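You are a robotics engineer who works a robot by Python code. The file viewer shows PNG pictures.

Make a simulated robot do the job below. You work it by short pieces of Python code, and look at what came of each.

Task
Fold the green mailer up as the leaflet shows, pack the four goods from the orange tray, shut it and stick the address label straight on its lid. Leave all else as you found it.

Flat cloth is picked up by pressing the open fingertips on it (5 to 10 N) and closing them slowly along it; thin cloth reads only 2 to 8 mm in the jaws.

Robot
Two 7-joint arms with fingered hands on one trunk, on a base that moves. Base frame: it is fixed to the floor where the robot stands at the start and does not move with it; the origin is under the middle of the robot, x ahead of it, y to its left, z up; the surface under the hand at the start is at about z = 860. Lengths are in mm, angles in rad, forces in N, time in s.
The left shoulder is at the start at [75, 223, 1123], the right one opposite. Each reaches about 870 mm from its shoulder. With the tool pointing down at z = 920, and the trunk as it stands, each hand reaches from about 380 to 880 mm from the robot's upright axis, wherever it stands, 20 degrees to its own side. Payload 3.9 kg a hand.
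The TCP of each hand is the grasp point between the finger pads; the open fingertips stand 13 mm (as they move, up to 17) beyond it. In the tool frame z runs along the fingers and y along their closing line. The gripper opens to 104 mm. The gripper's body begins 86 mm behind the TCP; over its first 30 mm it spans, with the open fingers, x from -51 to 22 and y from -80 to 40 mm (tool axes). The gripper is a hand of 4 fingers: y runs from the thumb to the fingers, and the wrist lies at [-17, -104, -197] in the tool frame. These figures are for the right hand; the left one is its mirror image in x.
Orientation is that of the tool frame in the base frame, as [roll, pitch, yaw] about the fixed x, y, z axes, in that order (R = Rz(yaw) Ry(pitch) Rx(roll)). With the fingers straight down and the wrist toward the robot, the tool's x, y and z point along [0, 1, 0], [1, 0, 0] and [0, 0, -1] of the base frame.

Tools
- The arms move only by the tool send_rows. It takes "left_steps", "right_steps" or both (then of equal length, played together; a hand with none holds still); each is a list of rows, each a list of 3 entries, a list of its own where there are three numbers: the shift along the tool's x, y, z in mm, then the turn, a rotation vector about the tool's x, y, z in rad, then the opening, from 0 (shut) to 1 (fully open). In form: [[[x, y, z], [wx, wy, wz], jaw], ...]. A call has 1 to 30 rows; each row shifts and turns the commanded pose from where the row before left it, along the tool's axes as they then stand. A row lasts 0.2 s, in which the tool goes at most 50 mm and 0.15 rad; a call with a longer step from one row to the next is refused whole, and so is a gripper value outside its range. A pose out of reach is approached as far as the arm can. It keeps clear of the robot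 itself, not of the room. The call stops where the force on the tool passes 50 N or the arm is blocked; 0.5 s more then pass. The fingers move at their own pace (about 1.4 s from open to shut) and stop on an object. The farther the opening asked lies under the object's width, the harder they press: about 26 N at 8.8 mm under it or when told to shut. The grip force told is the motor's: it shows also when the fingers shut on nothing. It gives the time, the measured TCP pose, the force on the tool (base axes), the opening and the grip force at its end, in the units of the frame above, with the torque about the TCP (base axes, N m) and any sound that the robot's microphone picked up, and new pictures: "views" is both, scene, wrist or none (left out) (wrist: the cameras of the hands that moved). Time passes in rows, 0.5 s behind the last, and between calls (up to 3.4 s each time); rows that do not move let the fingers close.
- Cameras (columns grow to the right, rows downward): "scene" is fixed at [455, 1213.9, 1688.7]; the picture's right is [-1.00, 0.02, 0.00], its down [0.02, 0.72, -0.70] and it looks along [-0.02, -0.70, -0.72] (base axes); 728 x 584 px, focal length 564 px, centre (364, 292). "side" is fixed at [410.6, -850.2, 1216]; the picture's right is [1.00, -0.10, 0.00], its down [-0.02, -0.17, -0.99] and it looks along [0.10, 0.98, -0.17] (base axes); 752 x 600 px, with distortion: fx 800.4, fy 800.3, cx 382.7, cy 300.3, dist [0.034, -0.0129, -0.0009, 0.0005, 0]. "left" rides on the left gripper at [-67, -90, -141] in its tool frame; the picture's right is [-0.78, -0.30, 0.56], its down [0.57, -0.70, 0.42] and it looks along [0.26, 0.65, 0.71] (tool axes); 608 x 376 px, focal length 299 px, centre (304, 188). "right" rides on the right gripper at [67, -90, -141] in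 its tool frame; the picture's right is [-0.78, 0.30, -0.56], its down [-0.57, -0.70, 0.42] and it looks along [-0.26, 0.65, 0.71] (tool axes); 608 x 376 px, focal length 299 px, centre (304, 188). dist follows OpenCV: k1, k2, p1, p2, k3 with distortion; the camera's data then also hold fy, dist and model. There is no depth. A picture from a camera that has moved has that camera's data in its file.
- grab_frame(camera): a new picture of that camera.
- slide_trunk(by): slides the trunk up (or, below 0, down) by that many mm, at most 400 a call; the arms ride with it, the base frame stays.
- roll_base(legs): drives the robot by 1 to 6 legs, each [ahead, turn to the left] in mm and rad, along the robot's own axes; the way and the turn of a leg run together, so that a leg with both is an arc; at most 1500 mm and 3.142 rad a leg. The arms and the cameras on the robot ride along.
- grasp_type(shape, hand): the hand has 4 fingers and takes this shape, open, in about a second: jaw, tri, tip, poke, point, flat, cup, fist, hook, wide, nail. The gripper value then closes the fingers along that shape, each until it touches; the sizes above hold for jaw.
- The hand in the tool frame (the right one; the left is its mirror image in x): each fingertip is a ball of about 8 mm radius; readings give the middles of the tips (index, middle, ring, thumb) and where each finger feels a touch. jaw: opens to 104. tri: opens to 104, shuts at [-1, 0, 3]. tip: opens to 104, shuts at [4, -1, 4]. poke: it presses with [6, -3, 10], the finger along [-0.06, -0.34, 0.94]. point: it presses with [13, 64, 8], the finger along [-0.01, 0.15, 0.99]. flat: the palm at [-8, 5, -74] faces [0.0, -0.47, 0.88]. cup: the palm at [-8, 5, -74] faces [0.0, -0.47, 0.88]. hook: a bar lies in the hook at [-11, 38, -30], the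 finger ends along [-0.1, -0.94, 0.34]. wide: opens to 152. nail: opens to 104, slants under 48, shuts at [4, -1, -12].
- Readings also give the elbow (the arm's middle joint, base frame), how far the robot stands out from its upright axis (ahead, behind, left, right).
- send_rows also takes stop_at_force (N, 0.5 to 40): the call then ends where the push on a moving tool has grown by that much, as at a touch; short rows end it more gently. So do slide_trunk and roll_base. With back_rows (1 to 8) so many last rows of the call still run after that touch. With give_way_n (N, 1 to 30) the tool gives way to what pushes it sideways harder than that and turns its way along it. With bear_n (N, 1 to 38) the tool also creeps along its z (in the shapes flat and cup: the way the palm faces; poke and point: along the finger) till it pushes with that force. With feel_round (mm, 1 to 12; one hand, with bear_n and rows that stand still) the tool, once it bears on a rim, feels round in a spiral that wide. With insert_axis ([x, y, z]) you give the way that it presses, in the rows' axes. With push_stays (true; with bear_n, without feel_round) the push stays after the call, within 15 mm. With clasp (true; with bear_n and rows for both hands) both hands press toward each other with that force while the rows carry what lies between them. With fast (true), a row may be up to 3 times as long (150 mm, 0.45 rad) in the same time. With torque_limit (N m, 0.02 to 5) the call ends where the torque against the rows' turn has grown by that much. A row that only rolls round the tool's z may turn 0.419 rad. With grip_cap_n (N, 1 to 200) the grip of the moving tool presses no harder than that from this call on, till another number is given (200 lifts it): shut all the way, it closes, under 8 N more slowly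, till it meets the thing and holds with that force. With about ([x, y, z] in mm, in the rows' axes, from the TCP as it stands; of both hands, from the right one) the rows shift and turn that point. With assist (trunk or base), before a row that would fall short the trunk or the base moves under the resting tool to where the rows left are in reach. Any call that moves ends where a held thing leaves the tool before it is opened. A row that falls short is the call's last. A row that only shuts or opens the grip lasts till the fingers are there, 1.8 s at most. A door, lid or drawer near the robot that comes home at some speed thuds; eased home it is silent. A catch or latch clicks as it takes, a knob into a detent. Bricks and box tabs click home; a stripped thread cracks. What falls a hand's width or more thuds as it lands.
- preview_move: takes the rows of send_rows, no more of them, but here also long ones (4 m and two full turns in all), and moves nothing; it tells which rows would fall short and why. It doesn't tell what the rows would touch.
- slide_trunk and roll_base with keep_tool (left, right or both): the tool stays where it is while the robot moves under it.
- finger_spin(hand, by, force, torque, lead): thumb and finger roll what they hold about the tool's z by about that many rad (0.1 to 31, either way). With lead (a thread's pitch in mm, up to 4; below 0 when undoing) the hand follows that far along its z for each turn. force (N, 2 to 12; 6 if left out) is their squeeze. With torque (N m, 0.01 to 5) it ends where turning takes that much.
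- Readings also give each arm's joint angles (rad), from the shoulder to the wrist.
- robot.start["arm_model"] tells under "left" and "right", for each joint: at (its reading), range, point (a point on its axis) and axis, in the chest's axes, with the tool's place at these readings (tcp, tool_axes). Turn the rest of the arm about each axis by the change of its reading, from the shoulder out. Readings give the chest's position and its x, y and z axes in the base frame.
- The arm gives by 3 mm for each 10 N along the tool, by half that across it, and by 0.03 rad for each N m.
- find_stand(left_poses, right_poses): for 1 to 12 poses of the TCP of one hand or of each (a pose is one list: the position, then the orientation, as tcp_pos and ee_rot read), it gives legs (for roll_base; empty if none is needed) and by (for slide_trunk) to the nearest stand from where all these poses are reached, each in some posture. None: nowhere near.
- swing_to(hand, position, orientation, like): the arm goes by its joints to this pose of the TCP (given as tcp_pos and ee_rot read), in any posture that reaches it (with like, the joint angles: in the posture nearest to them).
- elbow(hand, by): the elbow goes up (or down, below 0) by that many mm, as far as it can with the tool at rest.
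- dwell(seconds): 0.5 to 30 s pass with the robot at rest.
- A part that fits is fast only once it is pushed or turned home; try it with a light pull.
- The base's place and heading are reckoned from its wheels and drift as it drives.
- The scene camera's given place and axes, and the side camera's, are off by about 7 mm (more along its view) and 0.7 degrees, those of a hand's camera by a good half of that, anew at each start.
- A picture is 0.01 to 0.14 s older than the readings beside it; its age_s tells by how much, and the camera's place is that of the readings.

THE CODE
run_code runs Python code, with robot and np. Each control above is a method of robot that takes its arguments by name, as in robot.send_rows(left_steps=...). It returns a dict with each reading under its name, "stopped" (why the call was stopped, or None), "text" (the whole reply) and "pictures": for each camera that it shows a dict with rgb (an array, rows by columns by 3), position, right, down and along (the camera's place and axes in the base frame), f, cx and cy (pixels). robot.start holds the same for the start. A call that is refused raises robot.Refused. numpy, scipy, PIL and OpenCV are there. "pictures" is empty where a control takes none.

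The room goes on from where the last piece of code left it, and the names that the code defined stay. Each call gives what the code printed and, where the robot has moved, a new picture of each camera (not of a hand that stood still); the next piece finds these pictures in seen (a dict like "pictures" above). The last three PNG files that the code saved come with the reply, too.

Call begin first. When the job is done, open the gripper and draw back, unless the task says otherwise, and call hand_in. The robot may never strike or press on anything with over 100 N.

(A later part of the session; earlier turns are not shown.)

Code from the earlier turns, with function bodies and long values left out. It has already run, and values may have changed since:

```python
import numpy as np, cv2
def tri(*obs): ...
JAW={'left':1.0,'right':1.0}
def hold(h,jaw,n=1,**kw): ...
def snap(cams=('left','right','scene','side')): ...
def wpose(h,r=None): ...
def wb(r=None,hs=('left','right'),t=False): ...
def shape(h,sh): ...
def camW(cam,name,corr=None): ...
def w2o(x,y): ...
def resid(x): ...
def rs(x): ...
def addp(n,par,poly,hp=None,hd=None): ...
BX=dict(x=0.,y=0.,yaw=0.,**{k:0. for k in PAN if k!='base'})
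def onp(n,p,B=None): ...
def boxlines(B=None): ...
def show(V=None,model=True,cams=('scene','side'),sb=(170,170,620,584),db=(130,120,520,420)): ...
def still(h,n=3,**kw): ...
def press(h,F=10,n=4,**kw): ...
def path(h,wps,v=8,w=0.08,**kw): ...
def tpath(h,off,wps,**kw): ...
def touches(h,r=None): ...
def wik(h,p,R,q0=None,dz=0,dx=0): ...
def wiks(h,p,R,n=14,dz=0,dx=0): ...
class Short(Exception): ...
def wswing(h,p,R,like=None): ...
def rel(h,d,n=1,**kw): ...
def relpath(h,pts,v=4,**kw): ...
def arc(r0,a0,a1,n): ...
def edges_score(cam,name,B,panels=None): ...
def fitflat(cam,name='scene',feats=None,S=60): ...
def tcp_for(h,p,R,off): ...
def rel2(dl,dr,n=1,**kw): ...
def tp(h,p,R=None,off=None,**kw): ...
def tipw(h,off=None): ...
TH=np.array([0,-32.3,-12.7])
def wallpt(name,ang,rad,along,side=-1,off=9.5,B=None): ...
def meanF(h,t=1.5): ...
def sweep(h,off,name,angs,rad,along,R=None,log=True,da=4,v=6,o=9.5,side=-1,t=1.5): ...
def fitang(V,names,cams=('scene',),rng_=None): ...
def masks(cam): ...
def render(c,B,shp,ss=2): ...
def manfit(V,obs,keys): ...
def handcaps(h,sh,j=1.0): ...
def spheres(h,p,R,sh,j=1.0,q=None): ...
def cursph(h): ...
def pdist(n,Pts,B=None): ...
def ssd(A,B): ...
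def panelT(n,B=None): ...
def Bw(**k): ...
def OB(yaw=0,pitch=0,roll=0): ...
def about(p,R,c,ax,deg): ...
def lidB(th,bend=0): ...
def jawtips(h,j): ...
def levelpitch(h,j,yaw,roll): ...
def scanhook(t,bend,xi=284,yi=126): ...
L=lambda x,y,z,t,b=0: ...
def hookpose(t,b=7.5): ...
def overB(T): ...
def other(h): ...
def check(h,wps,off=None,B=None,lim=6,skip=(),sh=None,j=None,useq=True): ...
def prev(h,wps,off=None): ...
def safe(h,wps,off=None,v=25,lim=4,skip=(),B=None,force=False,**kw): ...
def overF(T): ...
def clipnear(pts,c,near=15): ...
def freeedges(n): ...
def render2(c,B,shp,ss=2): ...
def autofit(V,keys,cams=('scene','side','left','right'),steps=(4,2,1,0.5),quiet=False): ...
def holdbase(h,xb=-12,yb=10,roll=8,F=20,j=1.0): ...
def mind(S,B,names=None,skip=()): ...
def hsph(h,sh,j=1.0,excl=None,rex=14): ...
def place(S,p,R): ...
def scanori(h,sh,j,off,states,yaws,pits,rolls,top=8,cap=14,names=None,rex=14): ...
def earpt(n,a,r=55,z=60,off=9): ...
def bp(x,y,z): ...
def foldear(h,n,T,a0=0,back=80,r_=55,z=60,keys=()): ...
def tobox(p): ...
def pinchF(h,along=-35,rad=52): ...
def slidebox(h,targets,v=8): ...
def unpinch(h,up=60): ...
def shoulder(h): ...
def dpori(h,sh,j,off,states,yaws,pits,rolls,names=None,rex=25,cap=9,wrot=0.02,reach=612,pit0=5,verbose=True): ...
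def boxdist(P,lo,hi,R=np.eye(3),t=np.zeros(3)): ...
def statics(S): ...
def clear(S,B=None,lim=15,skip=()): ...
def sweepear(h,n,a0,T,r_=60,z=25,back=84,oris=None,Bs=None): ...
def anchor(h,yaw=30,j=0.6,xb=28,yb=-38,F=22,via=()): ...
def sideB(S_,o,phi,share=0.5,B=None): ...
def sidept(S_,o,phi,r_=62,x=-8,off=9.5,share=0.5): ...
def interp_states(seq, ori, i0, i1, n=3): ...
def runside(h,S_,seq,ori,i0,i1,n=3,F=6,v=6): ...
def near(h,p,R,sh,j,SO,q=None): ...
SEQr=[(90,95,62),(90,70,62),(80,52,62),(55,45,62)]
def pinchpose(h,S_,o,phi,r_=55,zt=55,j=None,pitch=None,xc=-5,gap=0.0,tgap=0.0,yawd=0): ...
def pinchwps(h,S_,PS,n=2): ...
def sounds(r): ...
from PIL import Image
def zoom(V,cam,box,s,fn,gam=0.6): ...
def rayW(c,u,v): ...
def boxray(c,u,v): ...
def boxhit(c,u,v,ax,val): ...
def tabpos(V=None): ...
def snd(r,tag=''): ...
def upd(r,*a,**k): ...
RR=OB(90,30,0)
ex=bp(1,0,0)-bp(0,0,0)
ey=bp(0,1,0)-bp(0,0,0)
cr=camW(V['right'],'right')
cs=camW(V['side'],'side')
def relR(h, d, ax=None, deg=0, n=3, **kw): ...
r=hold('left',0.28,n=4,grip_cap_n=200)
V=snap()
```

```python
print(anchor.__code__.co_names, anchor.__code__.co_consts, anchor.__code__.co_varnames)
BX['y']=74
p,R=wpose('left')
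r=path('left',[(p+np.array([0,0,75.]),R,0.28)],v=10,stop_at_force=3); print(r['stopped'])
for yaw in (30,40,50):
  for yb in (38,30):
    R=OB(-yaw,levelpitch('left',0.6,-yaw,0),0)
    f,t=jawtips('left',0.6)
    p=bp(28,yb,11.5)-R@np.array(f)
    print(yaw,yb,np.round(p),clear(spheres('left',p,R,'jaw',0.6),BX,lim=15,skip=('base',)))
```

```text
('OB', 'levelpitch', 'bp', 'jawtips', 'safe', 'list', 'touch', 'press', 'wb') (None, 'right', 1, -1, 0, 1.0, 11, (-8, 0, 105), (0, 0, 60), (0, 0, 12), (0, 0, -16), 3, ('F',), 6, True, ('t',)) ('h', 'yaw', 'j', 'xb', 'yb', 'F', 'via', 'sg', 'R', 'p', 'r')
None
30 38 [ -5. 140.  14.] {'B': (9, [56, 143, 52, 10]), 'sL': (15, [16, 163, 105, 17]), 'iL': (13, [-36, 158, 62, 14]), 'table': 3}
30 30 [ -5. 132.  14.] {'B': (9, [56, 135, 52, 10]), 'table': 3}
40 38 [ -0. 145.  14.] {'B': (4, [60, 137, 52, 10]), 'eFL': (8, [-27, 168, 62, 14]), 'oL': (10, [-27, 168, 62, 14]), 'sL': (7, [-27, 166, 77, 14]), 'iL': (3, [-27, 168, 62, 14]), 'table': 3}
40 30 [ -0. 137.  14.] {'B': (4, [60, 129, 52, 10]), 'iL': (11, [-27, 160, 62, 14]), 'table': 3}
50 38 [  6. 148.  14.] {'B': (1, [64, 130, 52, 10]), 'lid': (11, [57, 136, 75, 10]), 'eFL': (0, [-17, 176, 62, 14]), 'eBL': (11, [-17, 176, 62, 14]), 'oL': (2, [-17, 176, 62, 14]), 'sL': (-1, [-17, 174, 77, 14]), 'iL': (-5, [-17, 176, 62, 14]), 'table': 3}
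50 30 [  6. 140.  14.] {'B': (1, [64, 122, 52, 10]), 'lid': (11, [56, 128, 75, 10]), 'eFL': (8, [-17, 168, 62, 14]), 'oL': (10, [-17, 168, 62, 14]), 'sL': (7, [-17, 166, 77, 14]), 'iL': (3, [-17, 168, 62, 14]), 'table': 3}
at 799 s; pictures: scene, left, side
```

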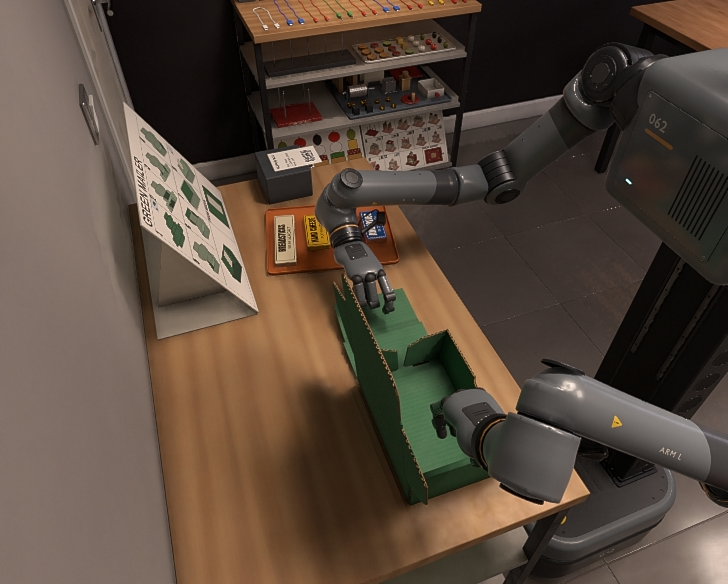

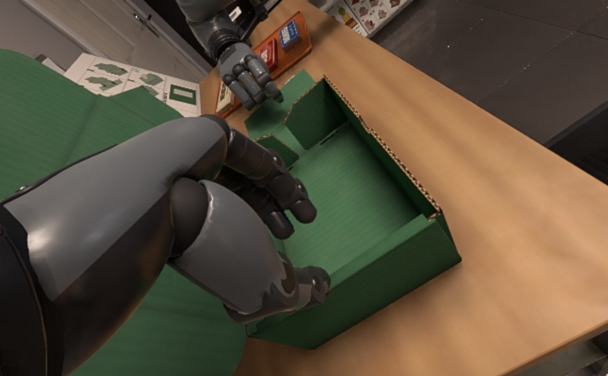

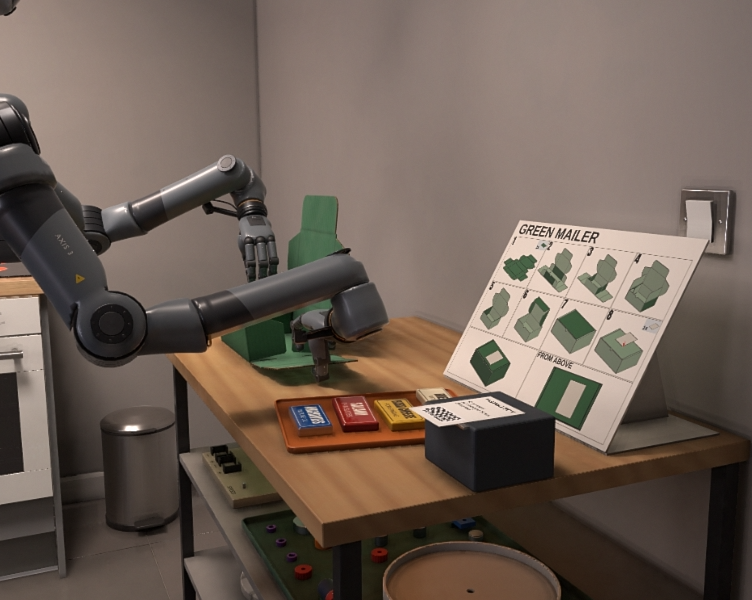

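```python
anchor('left')
V=snap(); BX.update(sideB('R',8,7)); autofit(V,['x','y','yaw'],steps=(2,1,0.5))
print(np.round(tobox(tipw('right',TH)),1), np.round(tobox(sidept('R',8,7,66)),1))
show(V,cams=('scene','hands'))
```

```text
check left: other arm 234, ik 0.001, margin 0.36, q_end [0.22, 0.62, -0.51, 1.99, 0.54, -1.13, 0.2] {}
 l: p=[-4.0, 139.0, 16.6] ypr=[-30.3, 2.1, 0.1] F=[-1.5, 3.3, 22.1] op=30.1 g=0.1 q=[0.22, 0.61, -0.52, 1.96, 0.53, -1.11, 0.2]
    tips [[10.0, 119.8, 14.0], [20.5, 137.5, 13.4], [31.0, 153.9, 17.4], [-24.2, 151.1, 12.5]]
   | left_mean force: [-1.85, 1.01, 16.92]
   | left_touch: [-, -, -, [-3.7, -26.7, 12.6]]
   | right_mean force: [0.13, 0.11, -0.45]
   | right_touch: [-, -, -, [0.2, -25.9, -18.8]]
{'x': -7.5, 'y': 74.0, 'yaw': -0.3} -56778
[  -6.5 -272.7   20.8] [  -8.  -270.8   21.8]
at 807 s; pictures: scene, left, side, a.png, c.png
```

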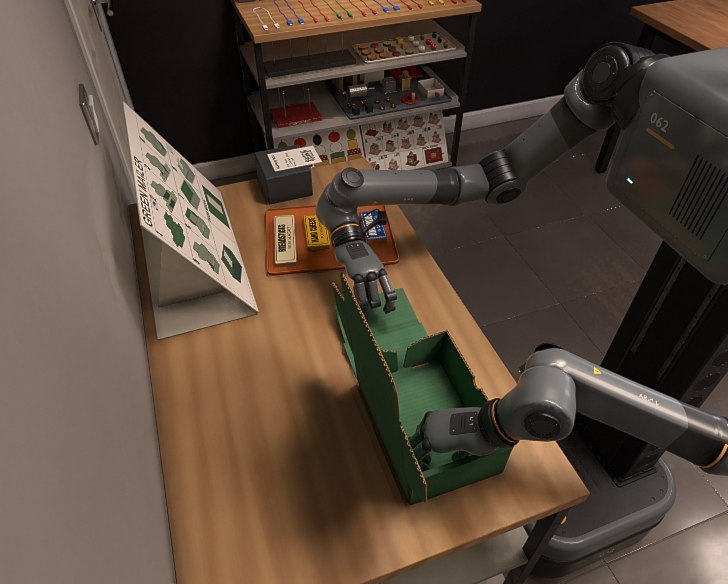

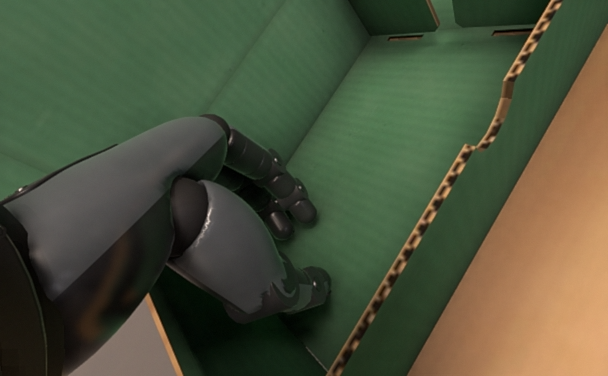

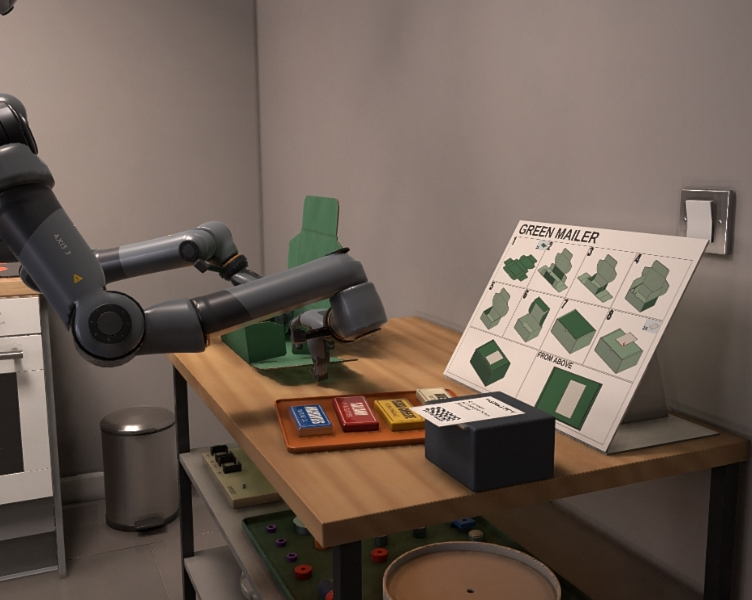

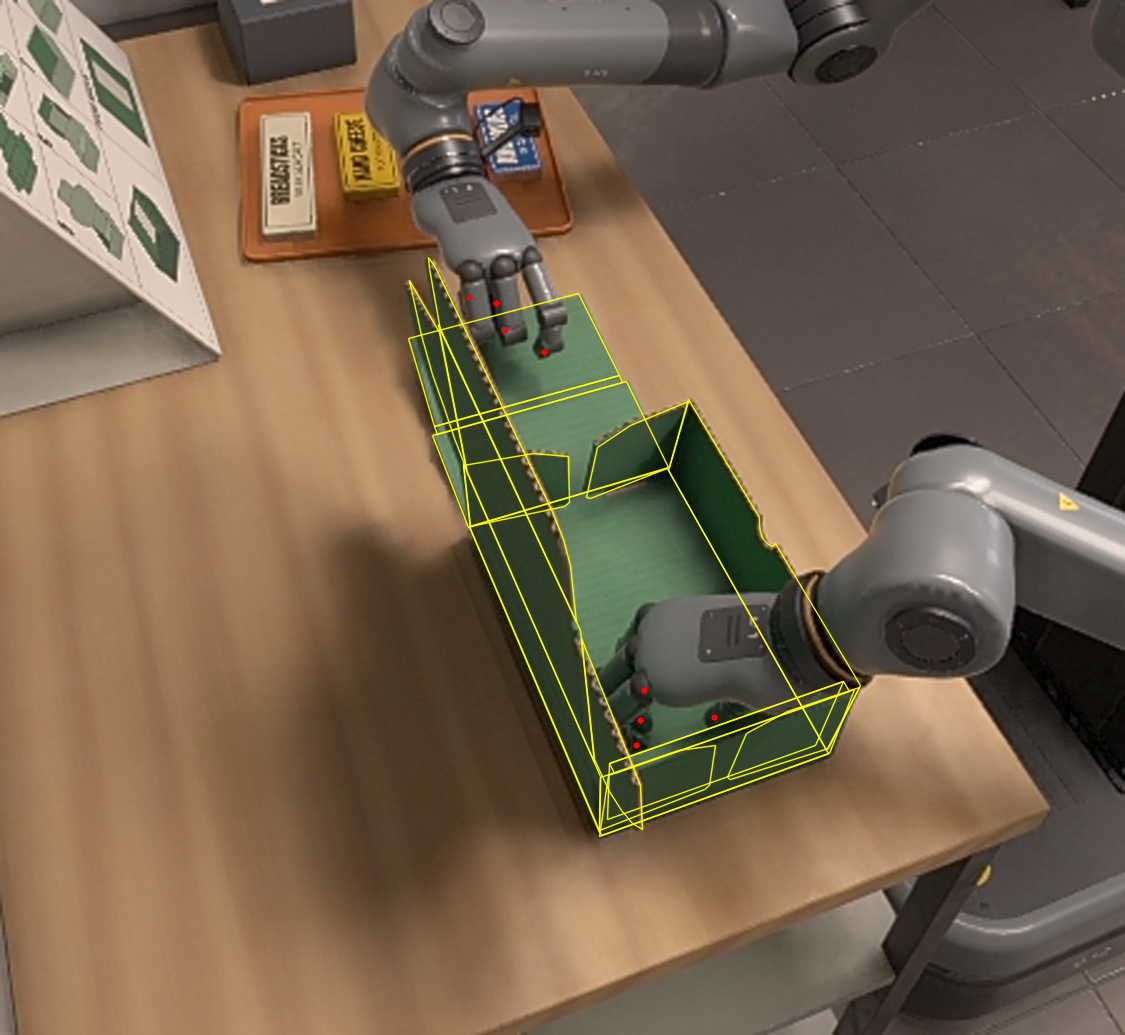

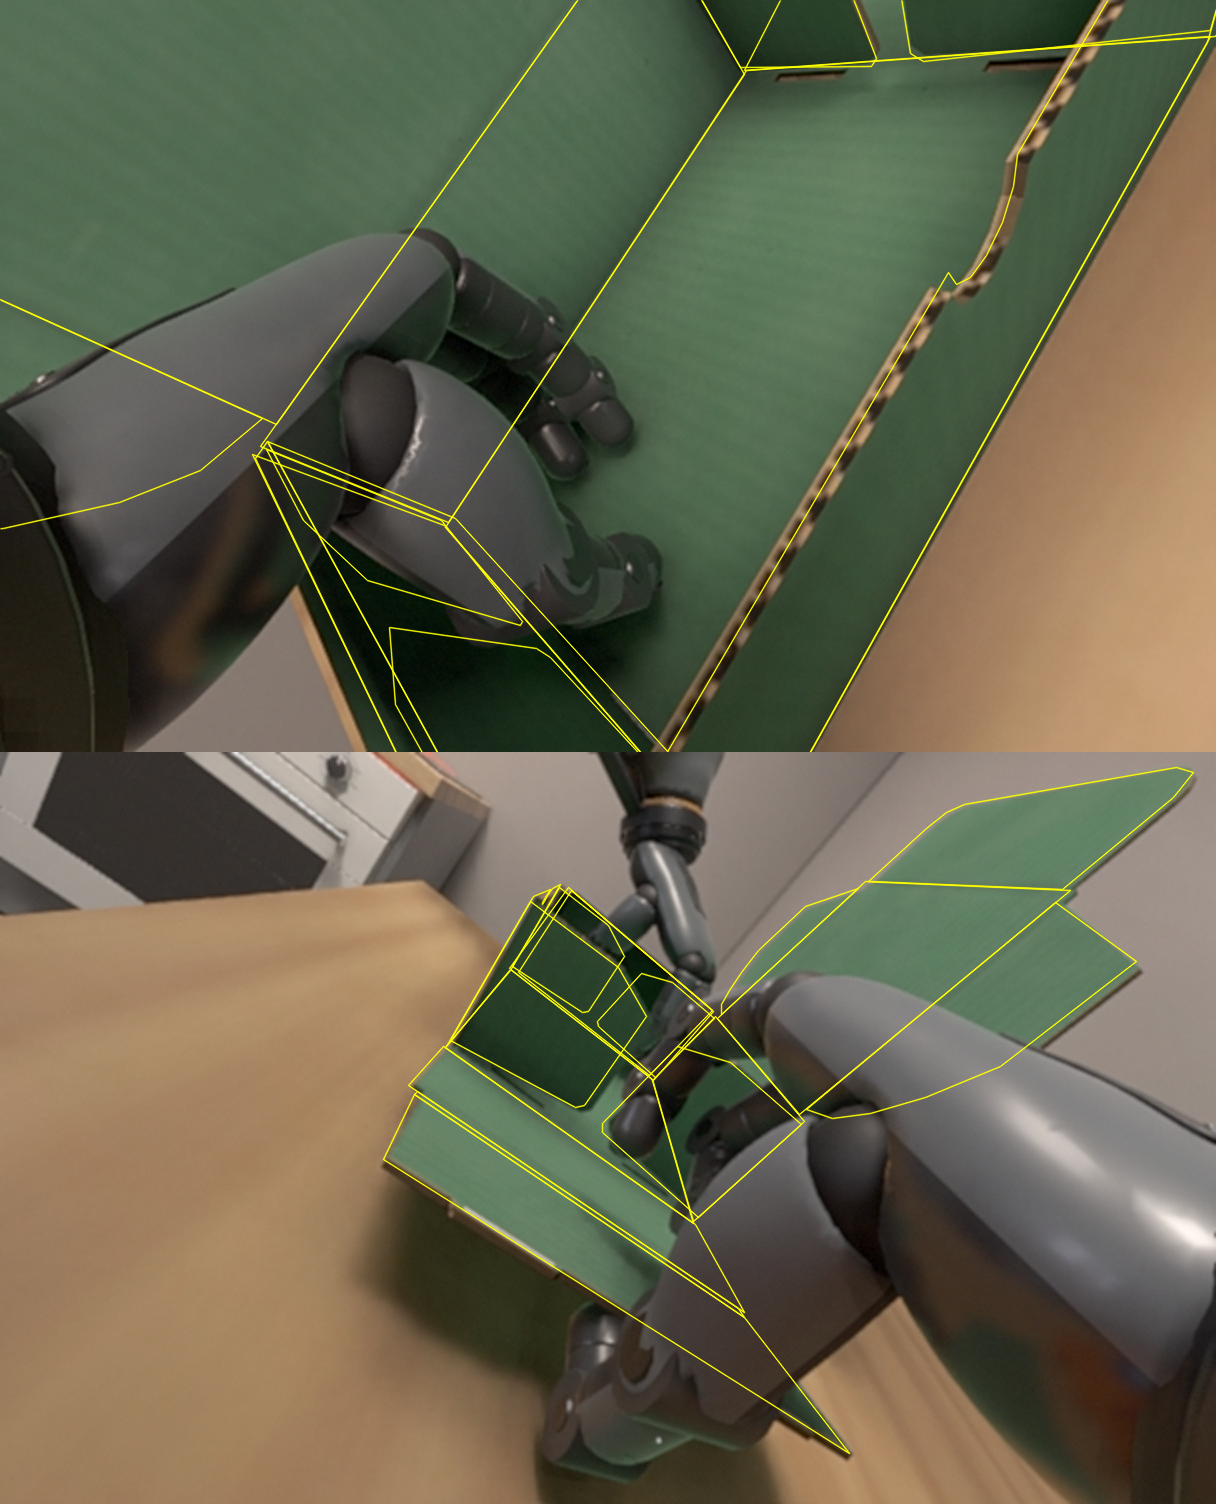

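```python
SEQR=[(8,7,66),(30,12,65),(60,12,62),(90,12,62),(90,40,62),(90,70,62),(90,95,62)]
ORR=[(90,30,0),(90,30,0),(100,20,0),(100,10,0),(100,0,0),(100,0,0),(100,0,0)]
st=interp_states(SEQR,ORR,0,6,2)
wps=[(sidept('R',*s),OB(*o)) for s,o in st]
res=check('right',wps,TH,lim=6,skip=('iR','sR','oR')); ok=prev('right',wps,TH)
if res[1]>8 and ok:
    for i in range(0,4):
        r=runside('right','R',SEQR,ORR,i,i+1,v=8)
        if r['stopped']: break
    BX.update(sideB('R',*SEQR[i+1][:2]))
V=snap(); show(V,cams=('scene','hands'))
```

```text
check right: other arm 14, ik 0.001, margin 0.29, q_end [0.71, 0.22, -0.55, 1.56, 1.11, -1.55, -0.81] {}
stopped None []
 l: p=[-4.3, 139.1, 16.9] ypr=[-30.4, 2.0, 0.2] F=[-3.2, 3.2, 22.0] op=28.3 g=0.0 q=[0.22, 0.61, -0.52, 1.96, 0.53, -1.12, 0.2]
    tips [[9.7, 120.0, 14.2], [20.3, 137.6, 13.7], [30.7, 154.0, 17.7], [-24.2, 150.9, 12.8]]
 r: p=[-14.8, -141.4, 87.1] ypr=[89.9, 30.1, -0.1] F=[0.2, -0.5, -0.6] op=47.1 g=0.0 q=[0.36, 0.38, 0.04, 1.62, 1.56, -1.64, -1.16]
    tips [[-24.4, -119.6, 111.1], [-3.9, -167.3, 124.8], [14.9, -174.5, 130.3], [-14.8, -174.7, 82.9]]
   | left_mean force: [-3.2, 2.0, 21.78]
   | left_touch: [-, -, -, [-4.0, -27.1, 13.8]]
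   | right_mean force: [-0.1, -0.72, -0.62]
   | right_touch: [-, -, -, [-1.2, -24.0, -14.9]]
meanF [-0.25750679 -0.5258234  -0.34      ]
stopped None []
 l: p=[-4.3, 139.1, 16.9] ypr=[-30.3, 2.2, 0.2] F=[-2.4, 2.5, 22.2] op=28.1 g=0.1 q=[0.22, 0.61, -0.52, 1.96, 0.53, -1.12, 0.2]
    tips [[9.7, 120.0, 14.3], [20.3, 137.7, 13.8], [30.7, 154.0, 17.8], [-23.7, 150.9, 12.6]]
 r: p=[-23.1, -80.6, 131.0] ypr=[99.4, 20.2, 0.1] F=[-0.4, -0.5, -0.3] op=47.2 g=0.0 q=[0.52, 0.38, -0.12, 1.69, 1.49, -1.71, -1.01]
    tips [[-36.8, -57.1, 150.9], [-9.0, -97.6, 172.6], [10.6, -100.5, 179.1], [-17.9, -114.6, 132.4]]
   | left_mean force: [-3.37, 2.07, 22.12]
   | left_touch: [-, -, -, [-3.3, -26.2, 13.8]]
   | right_mean force: [0.11, -0.73, -0.22]
   | right_touch: [-, -, -, [-0.8, -24.4, -12.3]]
meanF [-0.00409271 -0.65144704 -0.25      ]
stopped None []
 l: p=[-4.2, 139.0, 17.0] ypr=[-30.3, 2.1, 0.1] F=[-2.9, 2.7, 22.5] op=28.0 g=0.0 q=[0.22, 0.61, -0.52, 1.96, 0.53, -1.12, 0.2]
    tips [[9.8, 119.9, 14.4], [20.3, 137.6, 13.8], [30.8, 153.9, 17.8], [-23.6, 150.7, 12.8]]
 r: p=[-23.7, -8.1, 144.0] ypr=[99.9, 9.8, -0.1] F=[-0.8, -1.0, 0.3] op=47.7 g=0.1 q=[0.65, 0.32, -0.32, 1.72, 1.32, -1.66, -0.83]
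    tips [[-38.2, 18.5, 159.0], [-11.0, -17.2, 188.4], [8.4, -18.8, 196.0], [-17.7, -41.5, 151.8]]
   | left_mean force: [-3.21, 1.75, 21.73]
   | left_touch: [-, -, -, [-3.6, -26.6, 13.7]]
   | right_mean force: [-0.13, -0.9, -0.05]
   | right_touch: [-, -, -, [-6.1, -26.1, -4.1]]
meanF [ 0.14754406 -0.60665538  0.28      ]
stopped None []
 l: p=[-4.3, 139.1, 17.0] ypr=[-30.3, 2.1, 0.2] F=[-2.6, 2.9, 21.9] op=27.8 g=0.1 q=[0.22, 0.61, -0.52, 1.96, 0.53, -1.12, 0.2]
    tips [[9.7, 120.0, 14.4], [20.3, 137.7, 13.8], [30.7, 154.1, 17.8], [-23.7, 150.8, 12.8]]
 r: p=[-20.6, 22.8, 127.9] ypr=[99.8, 0.3, 0.1] F=[0.6, -2.2, 0.5] op=47.2 g=0.0 q=[0.74, 0.28, -0.47, 1.66, 1.18, -1.66, -0.76]
    tips [[-35.3, 51.5, 138.0], [-9.0, 21.0, 173.5], [10.1, 20.7, 181.7], [-16.1, -9.0, 140.6]]
   | left_mean force: [-2.93, 2.07, 22.65]
   | left_touch: [-, -, -, [-4.6, -26.9, 12.8]]
   | right_mean force: [0.76, -1.72, 1.09]
   | right_touch: [-, -, -, [-4.1, -25.9, -4.6]]
meanF [-0.10455783 -1.78705558  0.64      ]
at 829 s; pictures: scene, right, left, side, a.png, c.png
```

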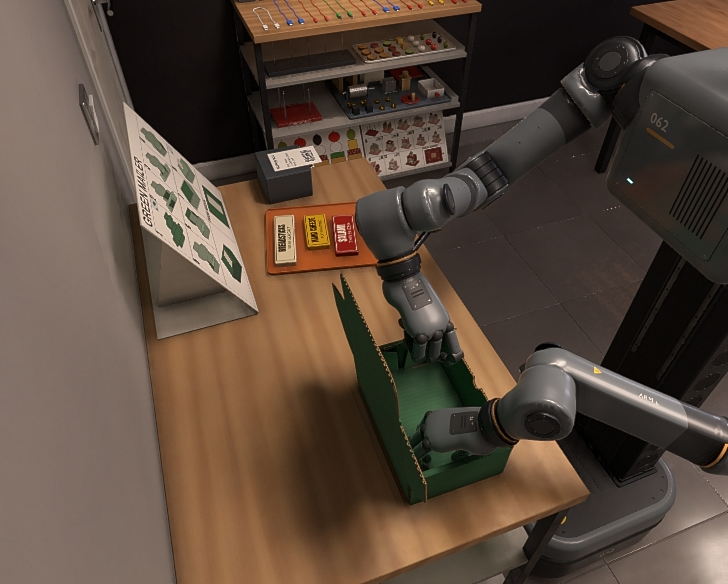

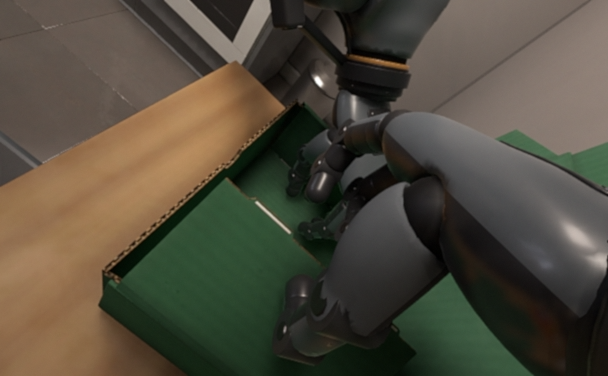

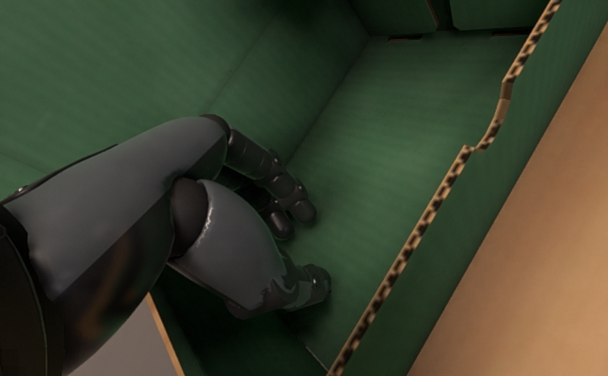

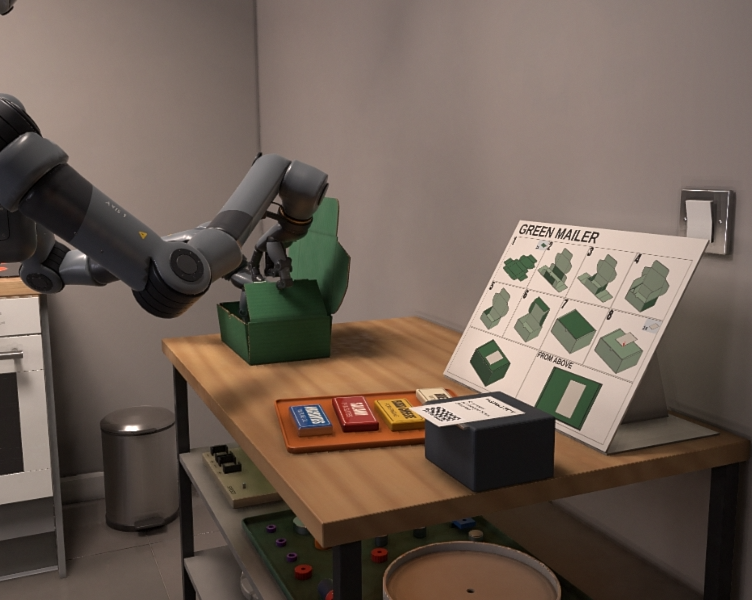

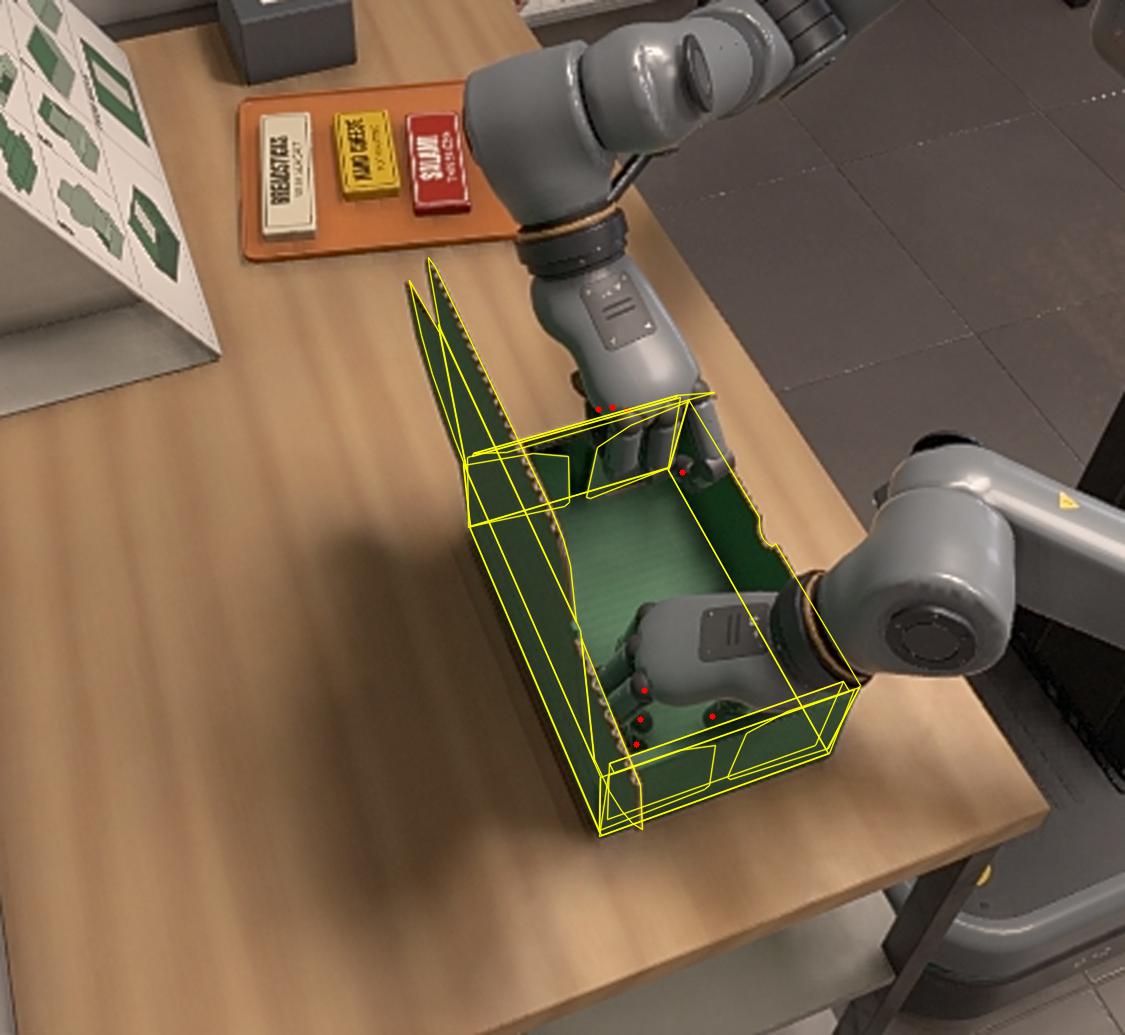

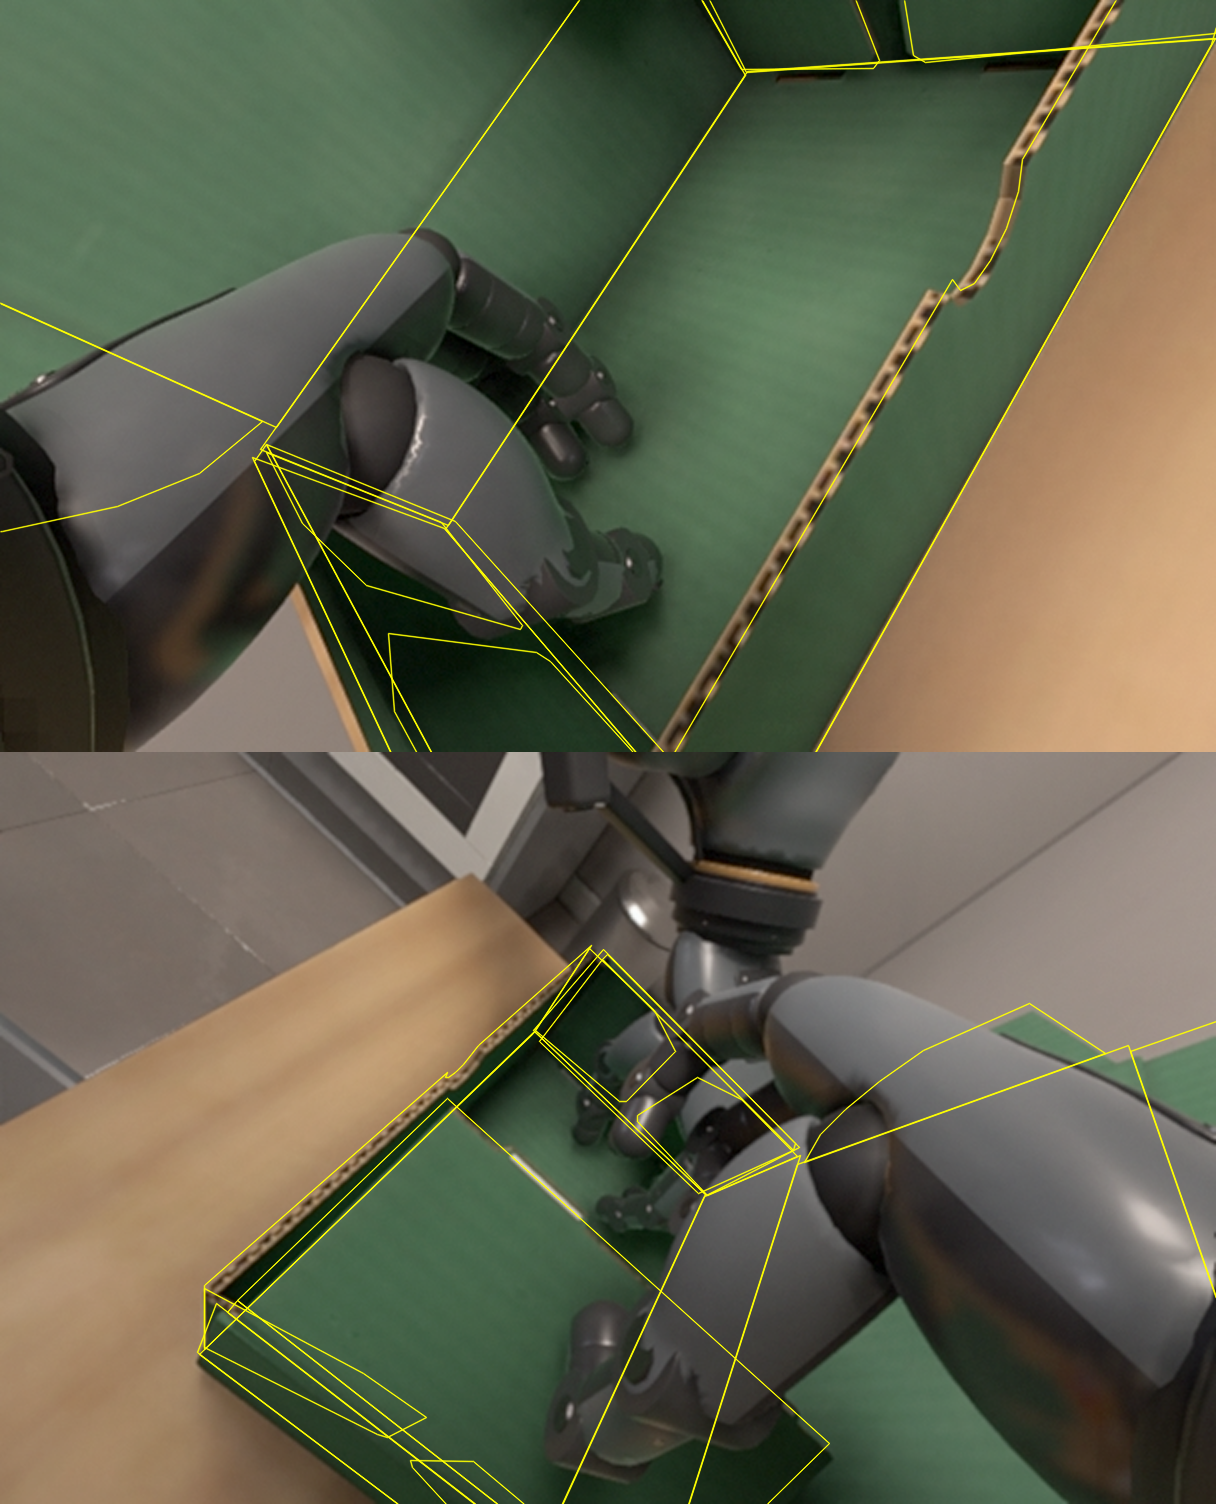

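```python
for i in (4,5):
    r=runside('right','R',SEQR,ORR,i,i+1,v=8)
    if r['stopped']: break
if not r['stopped']:
    st=interp_states(SEQr,[(100,0,0),(100,0,0),(100,5,0),(100,10,0)],0,3,2)
    r=tpath('right',TH,[(sidept('R',*s),OB(*o)) for s,o in st],v=8,stop_at_force=5); print(r['stopped'])
    r=rel('right',[0,-12,55],n=3,stop_at_force=4)
    r=shape('right','jaw'); wb(t=True)
BX.update(sideB('R',60,62))
V=snap(); show(V,cams=('scene','side','hands'))
```

```text
stopped None []
 l: p=[-6.0, 140.2, 17.8] ypr=[-30.3, 2.1, 0.1] F=[-1.5, 2.0, 22.9] op=29.1 g=0.1 q=[0.22, 0.61, -0.52, 1.96, 0.53, -1.11, 0.2]
    tips [[8.0, 121.1, 15.2], [18.5, 138.8, 14.6], [29.0, 155.2, 18.6], [-25.4, 151.9, 13.6]]
 r: p=[-21.3, 46.9, 104.4] ypr=[99.7, -0.4, -0.1] F=[-1.0, -0.4, 2.4] op=47.2 g=0.0 q=[0.74, 0.24, -0.53, 1.6, 1.14, -1.6, -0.77]
    tips [[-36.0, 75.7, 114.1], [-9.9, 45.7, 150.0], [9.2, 45.5, 158.4], [-15.3, 15.5, 118.0]]
   | left_mean force: [-2.35, 1.7, 21.57]
   | left_touch: [-, -, -, [-3.8, -26.4, 13.1]]
   | right_mean force: [-0.38, -0.79, 1.33]
   | right_touch: [-, -, -, [-5.0, -24.9, -5.1]]
meanF [-0.62111242 -0.54288061  1.35      ]
stopped None []
 l: p=[-5.9, 140.2, 17.7] ypr=[-30.3, 2.1, 0.1] F=[-1.0, 3.0, 21.7] op=29.0 g=0.0 q=[0.22, 0.61, -0.52, 1.96, 0.53, -1.11, 0.2]
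    tips [[8.1, 121.1, 15.1], [18.6, 138.8, 14.5], [29.1, 155.1, 18.5], [-25.3, 151.9, 13.5]]
 r: p=[-20.8, 52.9, 76.4] ypr=[99.6, 0.1, -0.1] F=[0.7, 0.7, 2.1] op=47.9 g=0.0 q=[0.72, 0.23, -0.56, 1.56, 1.12, -1.54, -0.8]
    tips [[-35.5, 81.6, 86.3], [-9.4, 51.2, 122.0], [9.7, 50.9, 130.3], [-14.8, 21.3, 89.7]]
   | left_mean force: [-2.3, 1.19, 21.91]
   | left_touch: [-, -, -, [-3.6, -26.9, 12.5]]
   | right_mean force: [-0.16, 0.23, 1.27]
   | right_touch: [-, -, -, [5.5, -26.5, -4.3]]
meanF [-0.13470001  0.54977805  1.3       ]
None
 l: p=[-4.4, 139.5, 17.4] ypr=[-30.3, 2.1, 0.1] F=[-1.3, 2.7, 22.6] op=27.2 g=0.1 q=[0.22, 0.61, -0.52, 1.96, 0.53, -1.11, 0.2]
    tips [[9.6, 120.4, 14.8], [20.2, 138.0, 14.2], [30.6, 154.4, 18.2], [-23.8, 151.2, 13.2]]
 r: p=[-22.0, -69.0, 184.1] ypr=[99.5, 9.9, 0.1] F=[-0.5, -0.3, -0.1] op=89.9 g=0.0 q=[0.66, 0.47, -0.23, 1.78, 1.48, -1.74, -0.81]
    tips [[-42.8, -15.8, 190.9], [-20.3, -15.3, 187.8], [3.3, -11.4, 190.9], [-12.6, -125.8, 172.9]]
   | left_touch: [-, -, -, [-4.4, -27.4, 13.1]]
at 847 s; pictures: scene, right, side, a.png, b.png, c.png
```

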